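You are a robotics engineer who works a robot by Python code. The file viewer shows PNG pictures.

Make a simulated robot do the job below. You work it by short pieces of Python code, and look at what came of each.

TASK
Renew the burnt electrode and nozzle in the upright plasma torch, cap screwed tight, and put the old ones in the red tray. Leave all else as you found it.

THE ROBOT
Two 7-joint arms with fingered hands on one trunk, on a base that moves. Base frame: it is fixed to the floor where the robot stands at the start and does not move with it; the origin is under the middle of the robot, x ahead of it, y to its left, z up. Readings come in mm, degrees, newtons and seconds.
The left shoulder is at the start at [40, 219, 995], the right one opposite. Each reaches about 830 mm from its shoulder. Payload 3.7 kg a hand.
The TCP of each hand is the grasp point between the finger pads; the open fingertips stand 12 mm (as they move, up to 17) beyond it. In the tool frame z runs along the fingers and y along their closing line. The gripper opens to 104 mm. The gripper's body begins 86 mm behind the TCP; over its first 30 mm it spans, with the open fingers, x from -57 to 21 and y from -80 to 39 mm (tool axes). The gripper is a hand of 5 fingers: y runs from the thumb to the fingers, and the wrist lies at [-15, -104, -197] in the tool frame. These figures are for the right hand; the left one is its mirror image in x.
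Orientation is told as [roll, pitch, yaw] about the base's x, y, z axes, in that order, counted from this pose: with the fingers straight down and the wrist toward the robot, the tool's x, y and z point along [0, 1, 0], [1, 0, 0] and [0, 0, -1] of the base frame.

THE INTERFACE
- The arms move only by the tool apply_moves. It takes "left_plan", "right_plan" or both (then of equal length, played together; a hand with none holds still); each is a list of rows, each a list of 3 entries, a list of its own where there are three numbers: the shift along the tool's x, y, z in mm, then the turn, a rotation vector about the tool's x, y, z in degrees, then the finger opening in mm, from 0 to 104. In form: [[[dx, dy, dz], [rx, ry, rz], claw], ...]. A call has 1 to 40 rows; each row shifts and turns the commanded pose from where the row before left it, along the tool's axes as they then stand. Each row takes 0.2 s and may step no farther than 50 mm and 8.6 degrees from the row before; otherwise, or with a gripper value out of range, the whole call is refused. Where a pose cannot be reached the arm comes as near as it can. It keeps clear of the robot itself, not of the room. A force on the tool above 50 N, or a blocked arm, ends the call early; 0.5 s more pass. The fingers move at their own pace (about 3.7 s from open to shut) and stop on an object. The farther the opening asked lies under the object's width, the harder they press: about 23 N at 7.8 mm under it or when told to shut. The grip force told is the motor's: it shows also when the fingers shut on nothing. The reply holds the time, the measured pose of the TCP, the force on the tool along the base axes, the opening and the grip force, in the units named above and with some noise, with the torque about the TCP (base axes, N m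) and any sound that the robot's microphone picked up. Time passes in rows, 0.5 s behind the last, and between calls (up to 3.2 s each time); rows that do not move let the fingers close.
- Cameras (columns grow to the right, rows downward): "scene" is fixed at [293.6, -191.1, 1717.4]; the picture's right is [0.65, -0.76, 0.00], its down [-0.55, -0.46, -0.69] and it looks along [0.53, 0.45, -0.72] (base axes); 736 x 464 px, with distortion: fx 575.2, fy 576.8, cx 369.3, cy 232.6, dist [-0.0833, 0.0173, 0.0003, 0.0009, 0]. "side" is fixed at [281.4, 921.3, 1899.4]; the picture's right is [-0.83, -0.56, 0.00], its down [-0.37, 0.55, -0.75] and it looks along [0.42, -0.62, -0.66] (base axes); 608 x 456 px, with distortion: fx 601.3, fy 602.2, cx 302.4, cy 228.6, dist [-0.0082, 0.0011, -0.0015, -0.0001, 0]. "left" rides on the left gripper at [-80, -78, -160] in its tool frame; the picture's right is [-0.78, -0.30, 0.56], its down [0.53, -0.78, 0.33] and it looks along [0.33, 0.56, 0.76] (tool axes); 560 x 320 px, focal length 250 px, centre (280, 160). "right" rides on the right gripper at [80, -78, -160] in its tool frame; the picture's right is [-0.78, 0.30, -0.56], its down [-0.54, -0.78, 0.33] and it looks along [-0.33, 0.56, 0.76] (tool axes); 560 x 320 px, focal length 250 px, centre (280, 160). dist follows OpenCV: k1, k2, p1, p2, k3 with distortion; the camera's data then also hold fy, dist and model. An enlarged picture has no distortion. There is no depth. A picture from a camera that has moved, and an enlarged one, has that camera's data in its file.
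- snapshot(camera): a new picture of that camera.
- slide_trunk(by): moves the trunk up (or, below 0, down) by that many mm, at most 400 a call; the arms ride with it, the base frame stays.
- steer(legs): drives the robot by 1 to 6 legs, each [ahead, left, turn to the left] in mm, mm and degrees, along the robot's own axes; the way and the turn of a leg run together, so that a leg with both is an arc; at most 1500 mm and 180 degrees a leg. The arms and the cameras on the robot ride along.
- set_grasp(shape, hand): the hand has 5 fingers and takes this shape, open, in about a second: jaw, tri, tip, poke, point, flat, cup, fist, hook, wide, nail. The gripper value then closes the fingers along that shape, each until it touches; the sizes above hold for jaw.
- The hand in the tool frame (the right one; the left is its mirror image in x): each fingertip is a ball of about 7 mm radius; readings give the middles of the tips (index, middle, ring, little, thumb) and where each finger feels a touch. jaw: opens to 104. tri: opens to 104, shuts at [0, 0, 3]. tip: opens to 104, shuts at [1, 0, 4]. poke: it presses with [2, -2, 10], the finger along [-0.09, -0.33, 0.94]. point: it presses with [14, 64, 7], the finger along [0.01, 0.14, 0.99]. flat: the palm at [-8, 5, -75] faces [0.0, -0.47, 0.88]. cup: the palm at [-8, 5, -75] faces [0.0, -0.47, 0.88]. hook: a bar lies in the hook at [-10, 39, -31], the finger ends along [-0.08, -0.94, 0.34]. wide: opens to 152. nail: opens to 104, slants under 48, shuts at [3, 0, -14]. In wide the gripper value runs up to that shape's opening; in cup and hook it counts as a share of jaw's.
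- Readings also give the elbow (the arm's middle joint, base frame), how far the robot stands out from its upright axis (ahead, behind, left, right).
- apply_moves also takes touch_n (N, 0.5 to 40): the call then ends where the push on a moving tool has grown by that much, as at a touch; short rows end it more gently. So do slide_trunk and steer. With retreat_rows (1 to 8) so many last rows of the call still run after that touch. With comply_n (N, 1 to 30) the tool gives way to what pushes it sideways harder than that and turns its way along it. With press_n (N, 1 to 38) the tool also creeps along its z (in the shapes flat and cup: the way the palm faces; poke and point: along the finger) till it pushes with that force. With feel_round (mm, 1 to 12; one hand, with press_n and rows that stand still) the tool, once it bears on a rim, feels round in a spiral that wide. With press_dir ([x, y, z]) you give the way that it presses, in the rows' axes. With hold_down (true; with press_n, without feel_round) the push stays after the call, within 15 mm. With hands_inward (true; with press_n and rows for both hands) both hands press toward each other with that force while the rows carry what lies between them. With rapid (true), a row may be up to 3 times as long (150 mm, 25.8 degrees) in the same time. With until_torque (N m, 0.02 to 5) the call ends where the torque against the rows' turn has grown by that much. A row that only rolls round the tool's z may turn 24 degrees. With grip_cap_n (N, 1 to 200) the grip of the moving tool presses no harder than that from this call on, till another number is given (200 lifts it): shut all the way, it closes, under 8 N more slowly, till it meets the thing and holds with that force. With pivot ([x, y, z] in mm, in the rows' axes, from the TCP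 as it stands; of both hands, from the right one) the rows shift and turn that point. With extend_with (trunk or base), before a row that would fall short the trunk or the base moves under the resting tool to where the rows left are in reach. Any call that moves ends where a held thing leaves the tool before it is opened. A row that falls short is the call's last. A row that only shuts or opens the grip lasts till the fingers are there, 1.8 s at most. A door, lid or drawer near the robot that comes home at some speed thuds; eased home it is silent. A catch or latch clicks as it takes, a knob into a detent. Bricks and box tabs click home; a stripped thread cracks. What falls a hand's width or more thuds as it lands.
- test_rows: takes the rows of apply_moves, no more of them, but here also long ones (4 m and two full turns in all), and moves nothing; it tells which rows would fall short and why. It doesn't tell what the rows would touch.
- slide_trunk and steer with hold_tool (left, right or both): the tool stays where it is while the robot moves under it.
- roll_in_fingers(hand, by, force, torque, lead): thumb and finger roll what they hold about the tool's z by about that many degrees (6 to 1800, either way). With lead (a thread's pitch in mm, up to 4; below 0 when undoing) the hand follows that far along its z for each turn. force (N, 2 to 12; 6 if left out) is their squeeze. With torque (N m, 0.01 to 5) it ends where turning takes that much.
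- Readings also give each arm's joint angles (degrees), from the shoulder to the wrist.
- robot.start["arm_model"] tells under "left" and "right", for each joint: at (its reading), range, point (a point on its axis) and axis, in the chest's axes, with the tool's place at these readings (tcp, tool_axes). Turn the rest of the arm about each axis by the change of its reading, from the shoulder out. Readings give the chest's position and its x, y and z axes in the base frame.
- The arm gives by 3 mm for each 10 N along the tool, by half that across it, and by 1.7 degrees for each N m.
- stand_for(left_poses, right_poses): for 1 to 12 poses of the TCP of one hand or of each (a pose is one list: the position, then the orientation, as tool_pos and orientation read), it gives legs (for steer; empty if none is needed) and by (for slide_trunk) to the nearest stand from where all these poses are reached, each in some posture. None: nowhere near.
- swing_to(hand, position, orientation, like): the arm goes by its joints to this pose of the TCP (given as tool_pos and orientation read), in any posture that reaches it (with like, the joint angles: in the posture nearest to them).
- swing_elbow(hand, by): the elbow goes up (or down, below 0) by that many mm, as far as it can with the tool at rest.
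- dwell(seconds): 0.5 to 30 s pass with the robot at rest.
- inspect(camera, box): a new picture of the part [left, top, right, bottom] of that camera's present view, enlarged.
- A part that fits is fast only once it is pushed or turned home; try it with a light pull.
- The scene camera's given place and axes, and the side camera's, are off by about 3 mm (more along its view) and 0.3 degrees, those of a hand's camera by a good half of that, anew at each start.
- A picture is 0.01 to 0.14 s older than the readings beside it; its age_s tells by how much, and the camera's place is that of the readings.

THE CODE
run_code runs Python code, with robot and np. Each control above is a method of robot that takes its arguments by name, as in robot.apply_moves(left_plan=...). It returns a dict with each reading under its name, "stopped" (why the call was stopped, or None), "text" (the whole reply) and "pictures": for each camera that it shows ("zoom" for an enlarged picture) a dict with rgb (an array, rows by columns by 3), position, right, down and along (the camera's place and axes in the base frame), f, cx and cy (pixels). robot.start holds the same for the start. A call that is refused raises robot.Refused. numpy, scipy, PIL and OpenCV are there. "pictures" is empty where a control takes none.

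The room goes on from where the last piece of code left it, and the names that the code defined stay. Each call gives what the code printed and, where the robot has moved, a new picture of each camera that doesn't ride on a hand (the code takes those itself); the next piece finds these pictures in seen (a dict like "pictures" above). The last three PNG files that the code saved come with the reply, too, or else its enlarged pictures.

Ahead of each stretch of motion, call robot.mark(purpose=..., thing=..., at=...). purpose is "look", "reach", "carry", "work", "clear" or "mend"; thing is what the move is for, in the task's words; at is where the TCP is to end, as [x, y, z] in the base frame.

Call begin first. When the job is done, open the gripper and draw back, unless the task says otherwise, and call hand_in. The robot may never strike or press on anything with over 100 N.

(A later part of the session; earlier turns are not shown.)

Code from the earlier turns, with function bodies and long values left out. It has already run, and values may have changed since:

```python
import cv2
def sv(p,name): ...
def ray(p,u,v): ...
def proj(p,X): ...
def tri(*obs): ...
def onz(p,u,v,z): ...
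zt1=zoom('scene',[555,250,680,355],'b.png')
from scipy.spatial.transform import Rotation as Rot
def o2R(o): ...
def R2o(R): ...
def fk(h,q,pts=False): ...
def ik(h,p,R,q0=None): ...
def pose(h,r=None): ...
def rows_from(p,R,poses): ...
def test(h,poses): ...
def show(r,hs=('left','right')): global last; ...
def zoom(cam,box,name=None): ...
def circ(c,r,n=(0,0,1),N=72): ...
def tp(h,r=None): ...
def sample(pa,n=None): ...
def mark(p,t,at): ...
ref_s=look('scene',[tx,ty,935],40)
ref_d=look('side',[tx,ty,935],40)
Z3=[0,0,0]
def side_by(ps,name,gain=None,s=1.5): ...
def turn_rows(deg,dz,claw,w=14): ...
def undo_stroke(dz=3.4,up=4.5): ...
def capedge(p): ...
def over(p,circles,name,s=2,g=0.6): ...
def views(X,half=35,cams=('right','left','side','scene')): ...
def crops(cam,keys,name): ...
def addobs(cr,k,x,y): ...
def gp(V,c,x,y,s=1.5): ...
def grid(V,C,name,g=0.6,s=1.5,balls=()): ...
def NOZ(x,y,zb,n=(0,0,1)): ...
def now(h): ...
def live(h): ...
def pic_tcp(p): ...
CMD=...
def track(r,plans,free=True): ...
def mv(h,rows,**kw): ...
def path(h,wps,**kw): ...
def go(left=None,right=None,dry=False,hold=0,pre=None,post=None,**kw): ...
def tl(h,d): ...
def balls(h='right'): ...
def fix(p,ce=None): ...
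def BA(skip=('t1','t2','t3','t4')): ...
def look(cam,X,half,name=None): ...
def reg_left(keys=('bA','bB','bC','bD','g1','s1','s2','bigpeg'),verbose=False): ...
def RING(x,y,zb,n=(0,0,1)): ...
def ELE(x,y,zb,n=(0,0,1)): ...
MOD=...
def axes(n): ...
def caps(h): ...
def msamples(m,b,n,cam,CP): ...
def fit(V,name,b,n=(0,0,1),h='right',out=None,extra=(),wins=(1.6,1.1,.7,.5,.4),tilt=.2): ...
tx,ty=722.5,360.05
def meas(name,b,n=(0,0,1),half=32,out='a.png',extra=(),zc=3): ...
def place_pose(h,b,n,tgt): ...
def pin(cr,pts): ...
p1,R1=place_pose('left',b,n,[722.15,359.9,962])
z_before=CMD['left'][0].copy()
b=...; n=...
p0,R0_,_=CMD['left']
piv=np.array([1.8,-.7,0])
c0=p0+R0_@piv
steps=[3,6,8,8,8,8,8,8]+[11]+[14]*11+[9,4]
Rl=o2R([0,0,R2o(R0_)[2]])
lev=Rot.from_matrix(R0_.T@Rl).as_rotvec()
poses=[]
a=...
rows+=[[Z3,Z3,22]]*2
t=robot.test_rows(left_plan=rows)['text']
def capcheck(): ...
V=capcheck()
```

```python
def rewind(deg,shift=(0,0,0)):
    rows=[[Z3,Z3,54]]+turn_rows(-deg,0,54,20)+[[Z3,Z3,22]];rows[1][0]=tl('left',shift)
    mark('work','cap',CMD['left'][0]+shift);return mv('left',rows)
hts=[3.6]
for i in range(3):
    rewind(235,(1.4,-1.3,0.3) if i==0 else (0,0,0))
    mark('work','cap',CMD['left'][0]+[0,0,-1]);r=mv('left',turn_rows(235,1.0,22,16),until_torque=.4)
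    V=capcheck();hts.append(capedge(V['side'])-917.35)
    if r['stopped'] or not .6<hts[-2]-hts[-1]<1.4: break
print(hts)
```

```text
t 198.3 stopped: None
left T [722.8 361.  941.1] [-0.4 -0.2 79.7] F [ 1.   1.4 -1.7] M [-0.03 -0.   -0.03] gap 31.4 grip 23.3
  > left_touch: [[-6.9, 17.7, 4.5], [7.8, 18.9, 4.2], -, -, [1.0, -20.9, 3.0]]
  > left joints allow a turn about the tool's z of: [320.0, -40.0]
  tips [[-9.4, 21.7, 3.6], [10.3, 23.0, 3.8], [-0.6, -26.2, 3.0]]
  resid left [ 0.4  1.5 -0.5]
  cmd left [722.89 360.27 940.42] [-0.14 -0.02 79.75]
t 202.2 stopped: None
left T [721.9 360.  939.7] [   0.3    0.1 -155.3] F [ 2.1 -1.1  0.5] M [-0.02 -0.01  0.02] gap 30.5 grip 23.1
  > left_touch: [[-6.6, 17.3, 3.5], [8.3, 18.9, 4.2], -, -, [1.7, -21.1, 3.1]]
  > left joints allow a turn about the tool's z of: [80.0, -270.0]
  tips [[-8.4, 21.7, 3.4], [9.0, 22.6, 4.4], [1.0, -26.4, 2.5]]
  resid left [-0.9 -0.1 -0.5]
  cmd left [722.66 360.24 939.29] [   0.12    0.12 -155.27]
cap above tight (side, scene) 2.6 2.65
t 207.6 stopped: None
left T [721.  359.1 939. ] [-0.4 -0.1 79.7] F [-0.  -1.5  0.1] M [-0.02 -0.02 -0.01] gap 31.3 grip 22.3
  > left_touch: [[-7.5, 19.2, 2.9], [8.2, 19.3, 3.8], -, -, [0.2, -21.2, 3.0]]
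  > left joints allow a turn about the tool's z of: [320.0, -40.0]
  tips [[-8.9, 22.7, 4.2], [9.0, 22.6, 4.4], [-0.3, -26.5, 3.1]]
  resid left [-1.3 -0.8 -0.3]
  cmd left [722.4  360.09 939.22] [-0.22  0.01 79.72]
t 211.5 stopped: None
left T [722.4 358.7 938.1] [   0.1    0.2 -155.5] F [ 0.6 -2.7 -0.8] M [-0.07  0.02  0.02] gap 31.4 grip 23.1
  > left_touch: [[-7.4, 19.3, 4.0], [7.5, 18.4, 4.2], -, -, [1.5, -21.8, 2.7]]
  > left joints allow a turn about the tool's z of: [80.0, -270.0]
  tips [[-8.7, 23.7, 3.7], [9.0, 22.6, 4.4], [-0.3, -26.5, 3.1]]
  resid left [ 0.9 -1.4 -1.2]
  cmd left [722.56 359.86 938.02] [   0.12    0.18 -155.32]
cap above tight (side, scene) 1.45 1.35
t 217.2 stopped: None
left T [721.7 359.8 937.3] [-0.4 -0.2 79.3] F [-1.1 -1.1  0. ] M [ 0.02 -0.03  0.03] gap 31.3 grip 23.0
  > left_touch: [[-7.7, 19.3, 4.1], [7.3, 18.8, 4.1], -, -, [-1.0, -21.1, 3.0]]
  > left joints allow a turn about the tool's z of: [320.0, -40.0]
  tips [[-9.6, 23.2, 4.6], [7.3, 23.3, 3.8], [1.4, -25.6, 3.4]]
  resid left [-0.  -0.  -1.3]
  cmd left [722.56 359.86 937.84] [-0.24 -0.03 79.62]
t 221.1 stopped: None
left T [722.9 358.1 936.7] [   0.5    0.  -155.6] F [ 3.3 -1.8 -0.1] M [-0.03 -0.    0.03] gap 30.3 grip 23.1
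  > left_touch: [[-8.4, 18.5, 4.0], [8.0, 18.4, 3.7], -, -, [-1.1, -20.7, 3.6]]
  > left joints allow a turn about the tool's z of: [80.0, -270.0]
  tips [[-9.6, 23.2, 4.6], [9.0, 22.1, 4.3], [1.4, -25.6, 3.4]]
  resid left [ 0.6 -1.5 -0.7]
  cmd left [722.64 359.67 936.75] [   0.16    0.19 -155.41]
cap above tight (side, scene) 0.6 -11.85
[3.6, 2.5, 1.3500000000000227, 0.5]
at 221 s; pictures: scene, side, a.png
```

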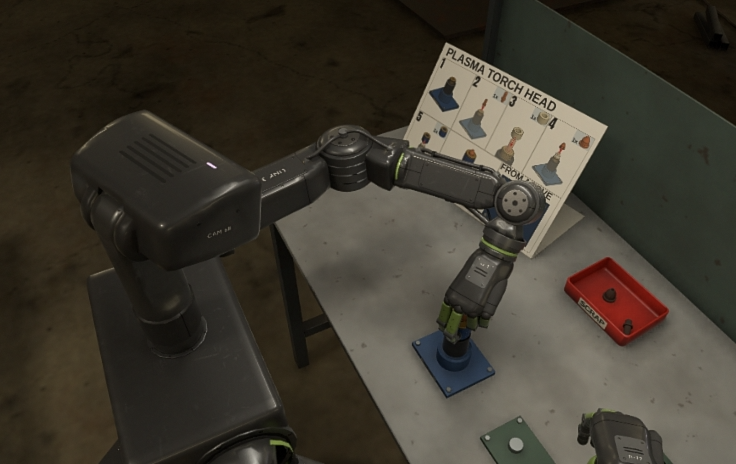

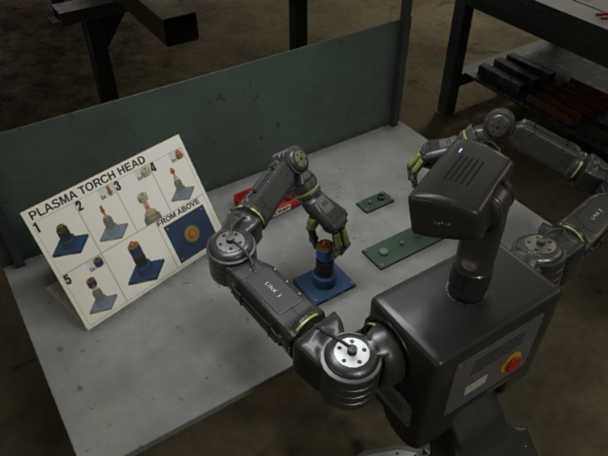

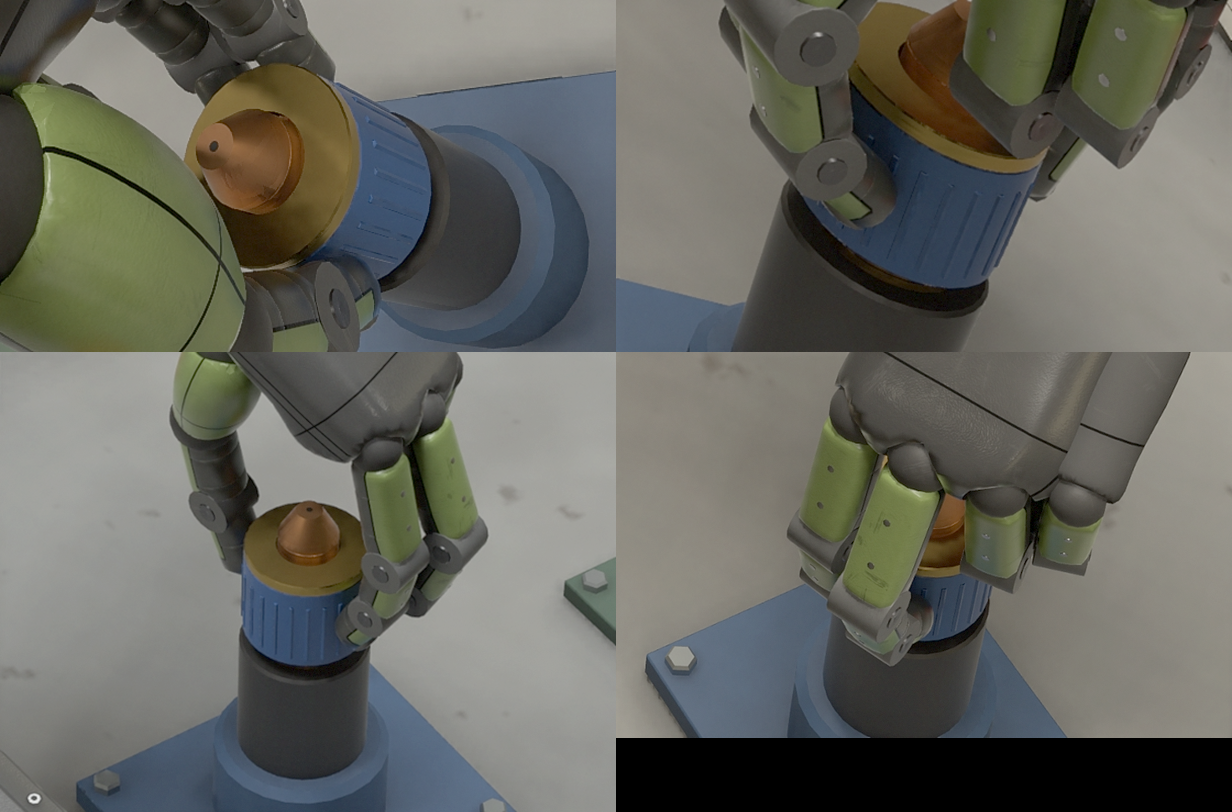

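```python
rewind(200)
y0=R2o(CMD['left'][1])[2]
st=[4,9,13,14,14,14,13,11,8,6]+[4]*23
mark('work','cap',CMD['left'][0]+[0,0,-.6]);r=mv('left',[[[0,0,round(s/360*1.5,3)],[0,0,s],22] for s in st],until_torque=.3)
print('turned',y0-R2o(tp('left')[1])[2]);V=capcheck()
```

```text
t 227.2 stopped: None
left T [721.8 360.5 935.7] [-0.1 -0.3 44.4] F [ 0.8  0.7 -0.2] M [0.01 0.03 0.01] gap 32.4 grip 23.4
  > left_touch: [[-7.7, 19.8, 4.1], [7.4, 19.3, 4.6], -, -, [-1.2, -19.7, 2.6]]
  > left joints allow a turn about the tool's z of: [280.0, -70.0]
  tips [[-8.3, 25.0, 3.8], [9.6, 22.5, 4.7], [0.5, -24.1, 2.9]]
  resid left [-1.   0.1 -1.6]
  cmd left [722.53 359.69 936.57] [-0.21 -0.14 44.57]
t 233.0 stopped: stopped in row 21 (left hand): the torque grew by the amount asked; the commanded pose is now the measured one
left T [723.1 359.5 935.3] [  0.6  -0.6 -97.4] F [ 1.6  1.6 -0.5] M [-0.01 -0.03  0.28] gap 31.2 grip 22.4
  > left_touch: [[-5.3, 20.0, 4.1], [7.7, 19.1, 3.8], -, -, [-0.3, -20.1, 2.7]]
  > left joints allow a turn about the tool's z of: [140.0, -210.0]
  > stopped in row 21 (left hand): the torque grew by the amount asked; the commanded pose is now the measured one
  tips [[-8.8, 23.9, 3.9], [10.1, 21.9, 3.1], [-0.9, -25.0, 2.4]]
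  resid left [ 1.4 -0.1 -0.7]
  cmd left [723.89 359.54 935.08] [   0.39   -0.01 -134.75]
turned 141.96913238231633
cap above tight (side, scene) -0.05 -0.25
at 233 s; pictures: scene, side, a.png
```

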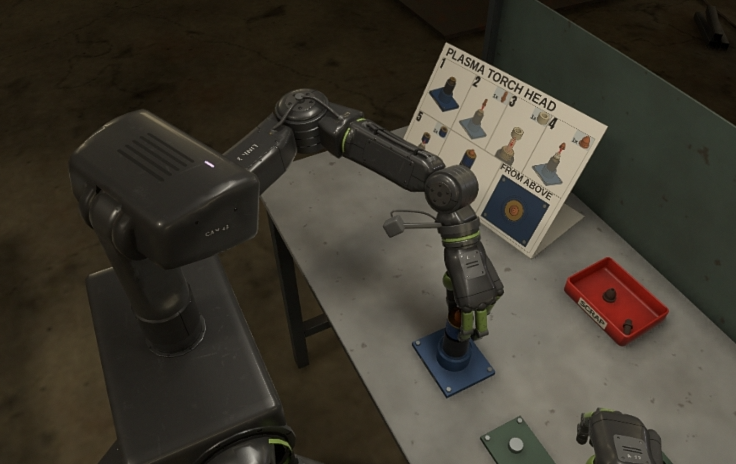

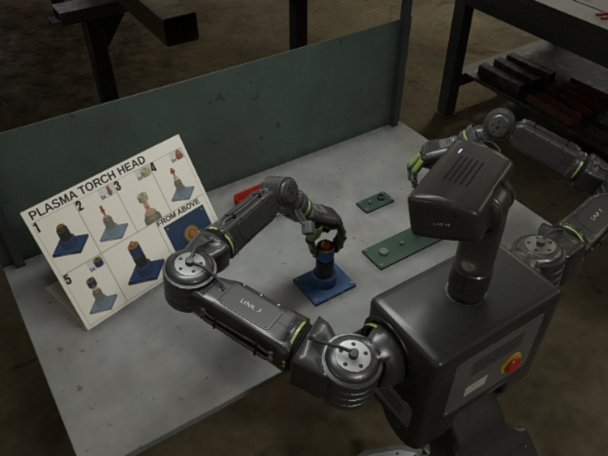

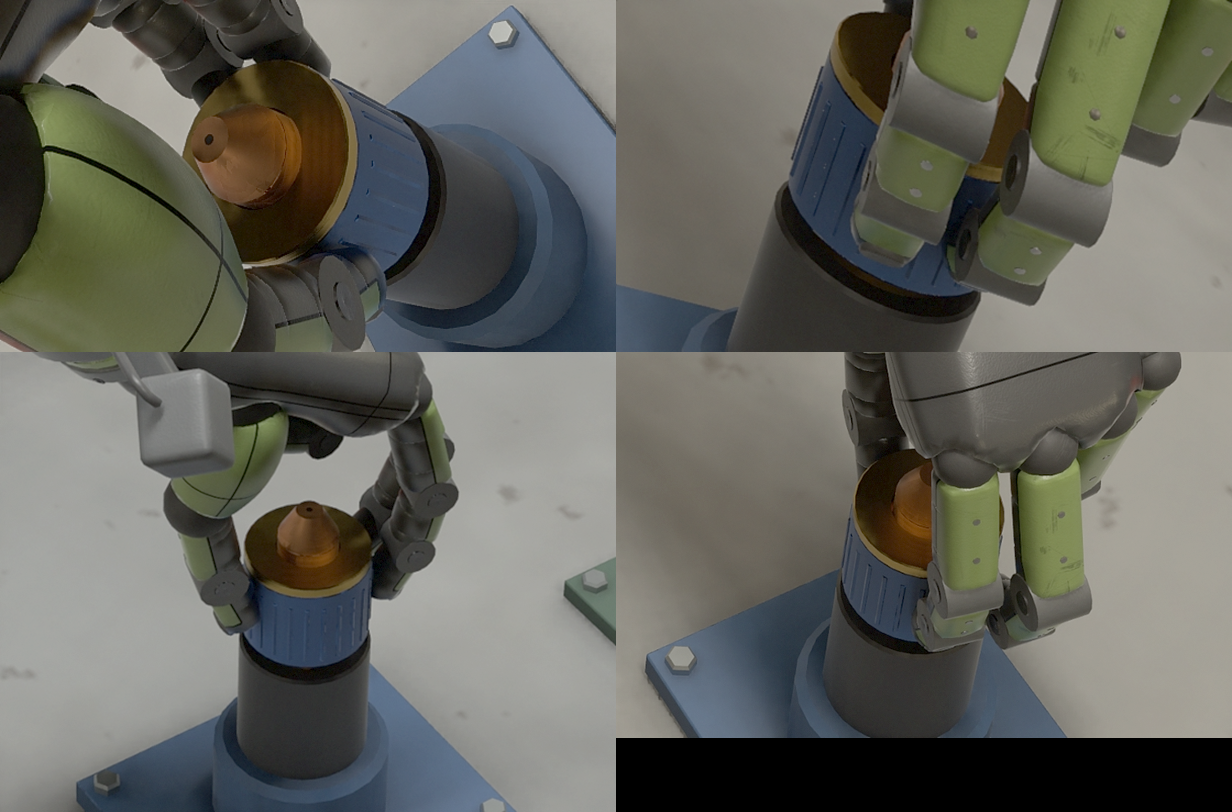

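```python
def ribphase(p,rng=(-20,35)):
    q=fix(p);az=np.arctan2(q['position'][1]-ty,q['position'][0]-tx);aa=az+np.radians(np.arange(rng[0],rng[0]+45,.25));im=np.asarray(p['rgb'],np.float32).sum(2);pr=0
    for z in np.arange(925,940,.5):
        uv=(proj(q,np.c_[tx+21.3*np.cos(aa),ty+21.3*np.sin(aa),0*aa+z])-.5).astype(np.float32);pr=pr+cv2.remap(im,uv[:,0][None],uv[:,1][None],cv2.INTER_LINEAR)[0]
    g=np.abs(np.gradient(cv2.GaussianBlur(pr[None],(0,0),1.5)[0]));return round(float(np.degrees(np.angle((g*np.exp(24j*aa)).sum()))/24),1)
print('rib phase ref, now',ribphase(ref_d),ribphase(V['side']));Va=V
ya=R2o(tp('left')[1])[2]
mark('work','cap',tp('left')[0]);r=robot.apply_moves(left_plan=[[Z3,[0,0,1.5],22]]*14,until_torque=.3);show(r,['left'])
V=capcheck();print('hand turned',ya-R2o(tp('left')[1])[2],'rib phase',ribphase(V['side']));side_by([ref_d,Va['side'],V['side']],'b.png',s=1)
```

```text
rib phase ref, now 0.7 -4.9
t 234.3 stopped: stopped in row 4 (left hand): the torque grew by the amount asked; the commanded pose is now the measured one
left T [725.8 358.7 935.5] [   0.3   -0.3 -100.5] F [ 2.8  0.1 -0.1] M [ 0.01 -0.02  0.59] gap 30.8 grip 22.9
  > left_touch: [[-7.1, 20.3, 3.5], [7.1, 19.0, 3.5], -, -, [-2.3, -19.4, 2.3]]
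  > left joints allow a turn about the tool's z of: [130.0, -220.0]
  > stopped in row 4 (left hand): the torque grew by the amount asked; the commanded pose is now the measured one
cap above tight (side, scene) -0.05 -0.3
hand turned 3.099999999999966 rib phase -5.1
at 234 s; pictures: scene, side, a.png, b.png
```

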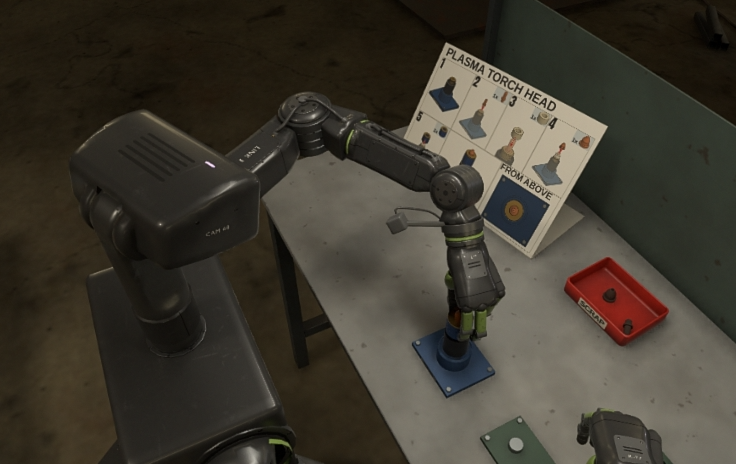

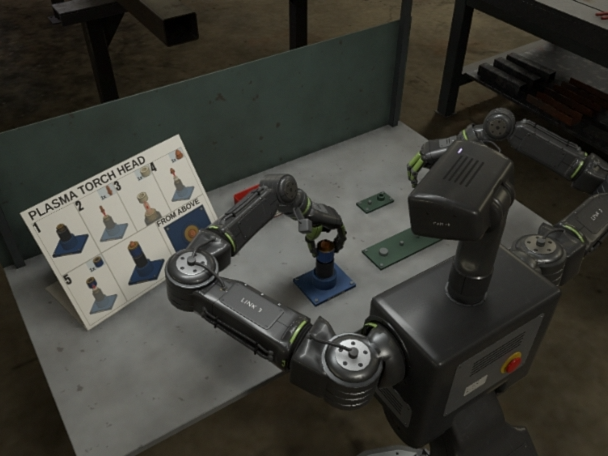

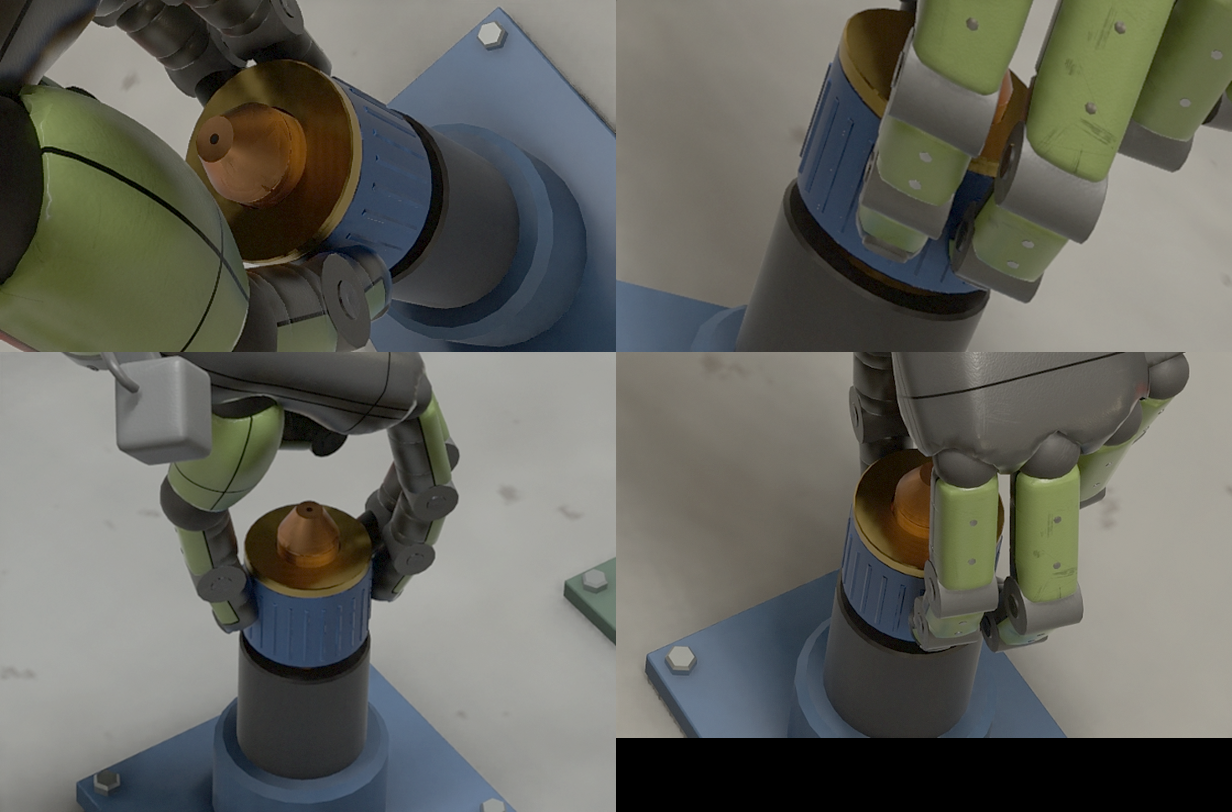

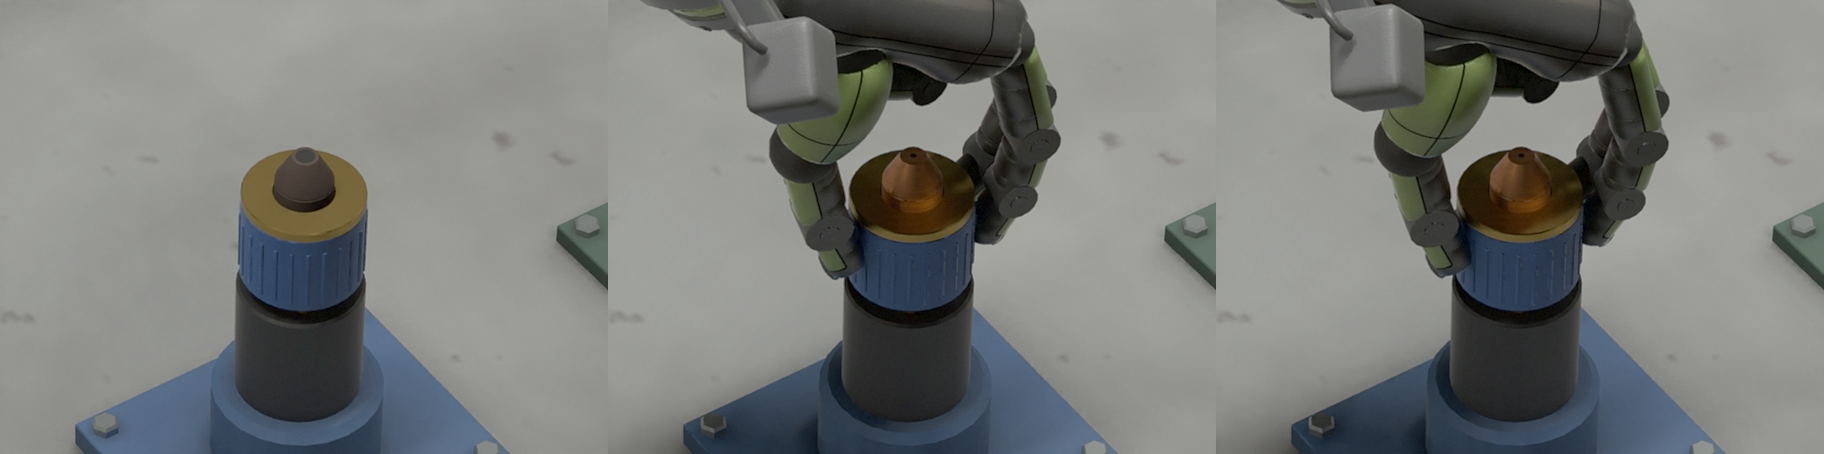

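```python
p,R=tp('left');CMD['left']=[p,R,1]
mark('clear','cap',[690,560,1060])
r=go(left=path('left',[(p+[0,0,65],None,62,18),([690,560,1060],[0,0,-60],62)]),pre=[[Z3,Z3,60]])
Vf={'side':look('side',[tx,ty,935],40),'scene':look('scene',[tx,ty,935],40)}
print('cap edge vs start',capedge(Vf['side'])-capedge(ref_d),capedge(Vf['scene'])-capedge(ref_s))
grid({'a':ref_s,'b':Vf['scene'],'c':zt1,'d':zoom('scene',[555,250,680,355])},[],'a.png',g=.8,s=1.3)
```

```text
t 239.1 stopped: None
left T [ 694.4  560.4 1059.6] [  0.1  -0.3 -61.2] F [-0.   0.5 -0.5] M [-0.01  0.02 -0.03] gap 61.8 grip 0.1
  > left joints allow a turn about the tool's z of: [150.0, -190.0]
  resid left [ 4.   0.3 -0.3]
  cmd left [ 692.    560.16 1059.85] [  0.03  -0.1  -60.4 ]
cap edge vs start 0.0 0.0
at 239 s; pictures: scene, side, a.png
```

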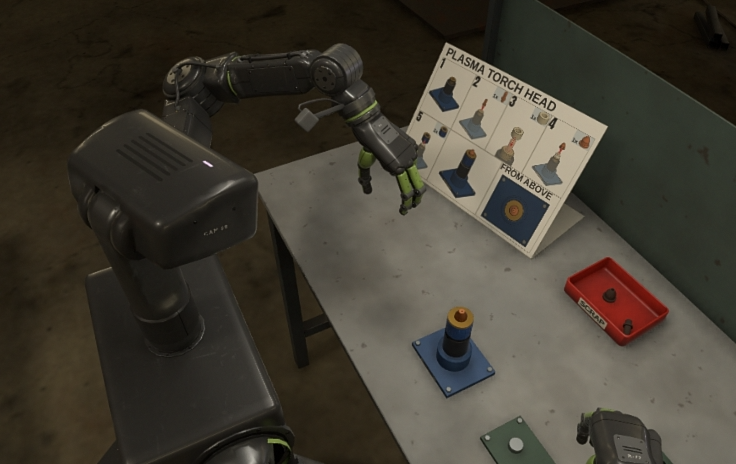

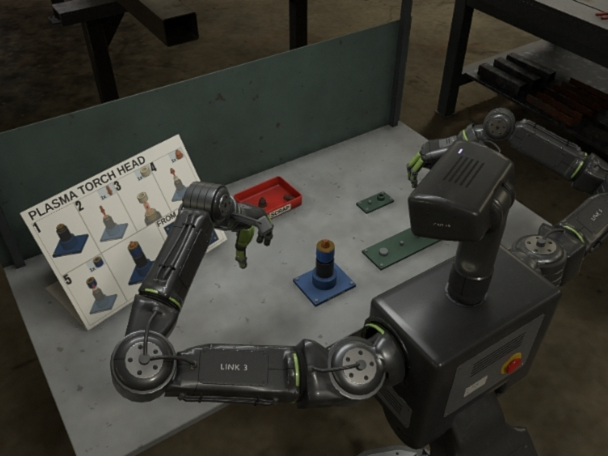

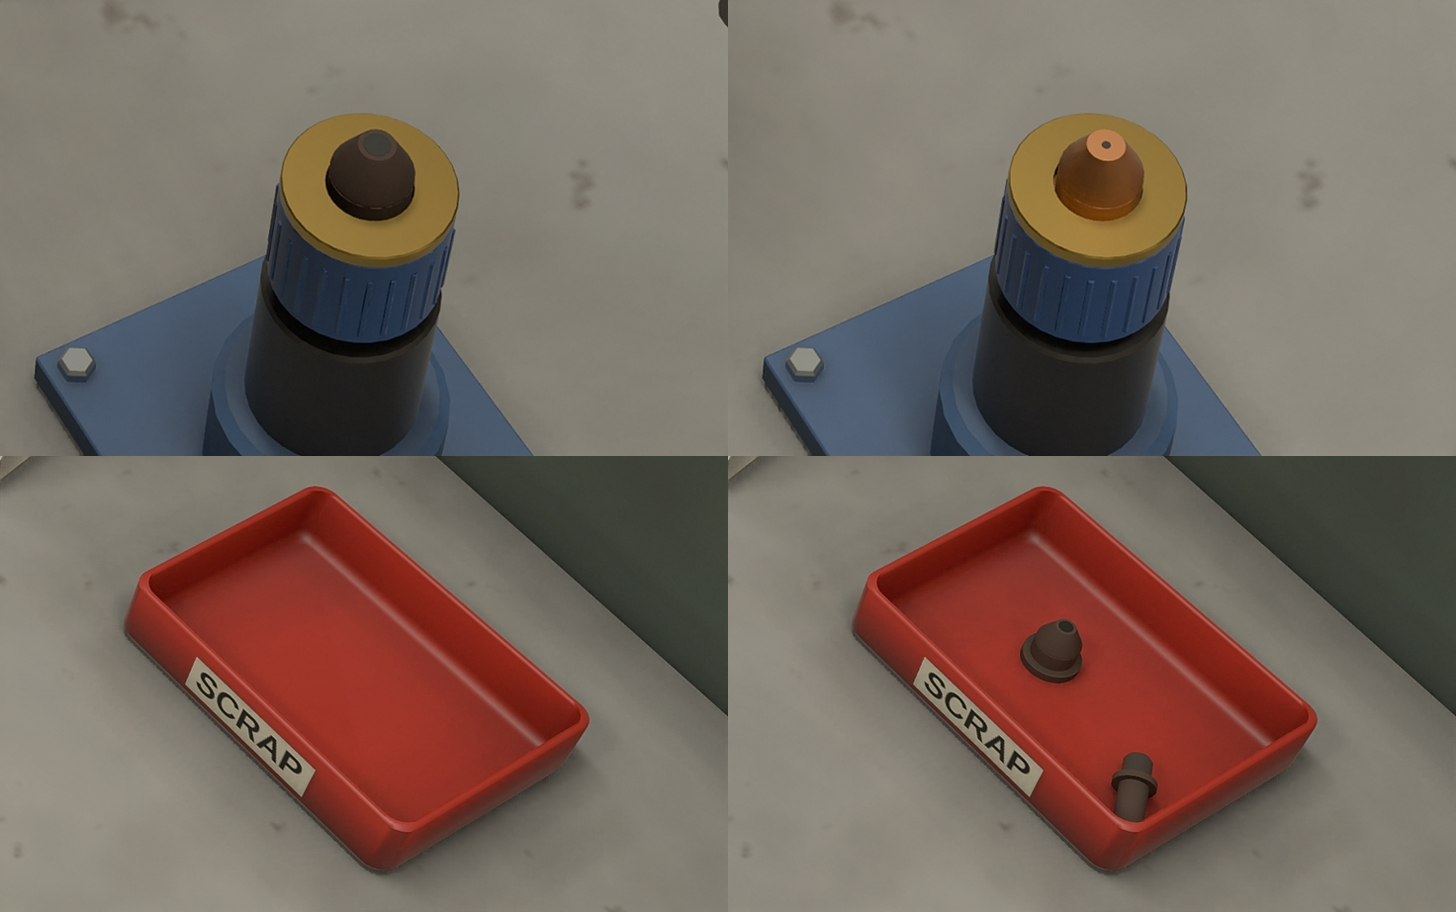

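Request:
hand_in()

```text
Handed in.
```

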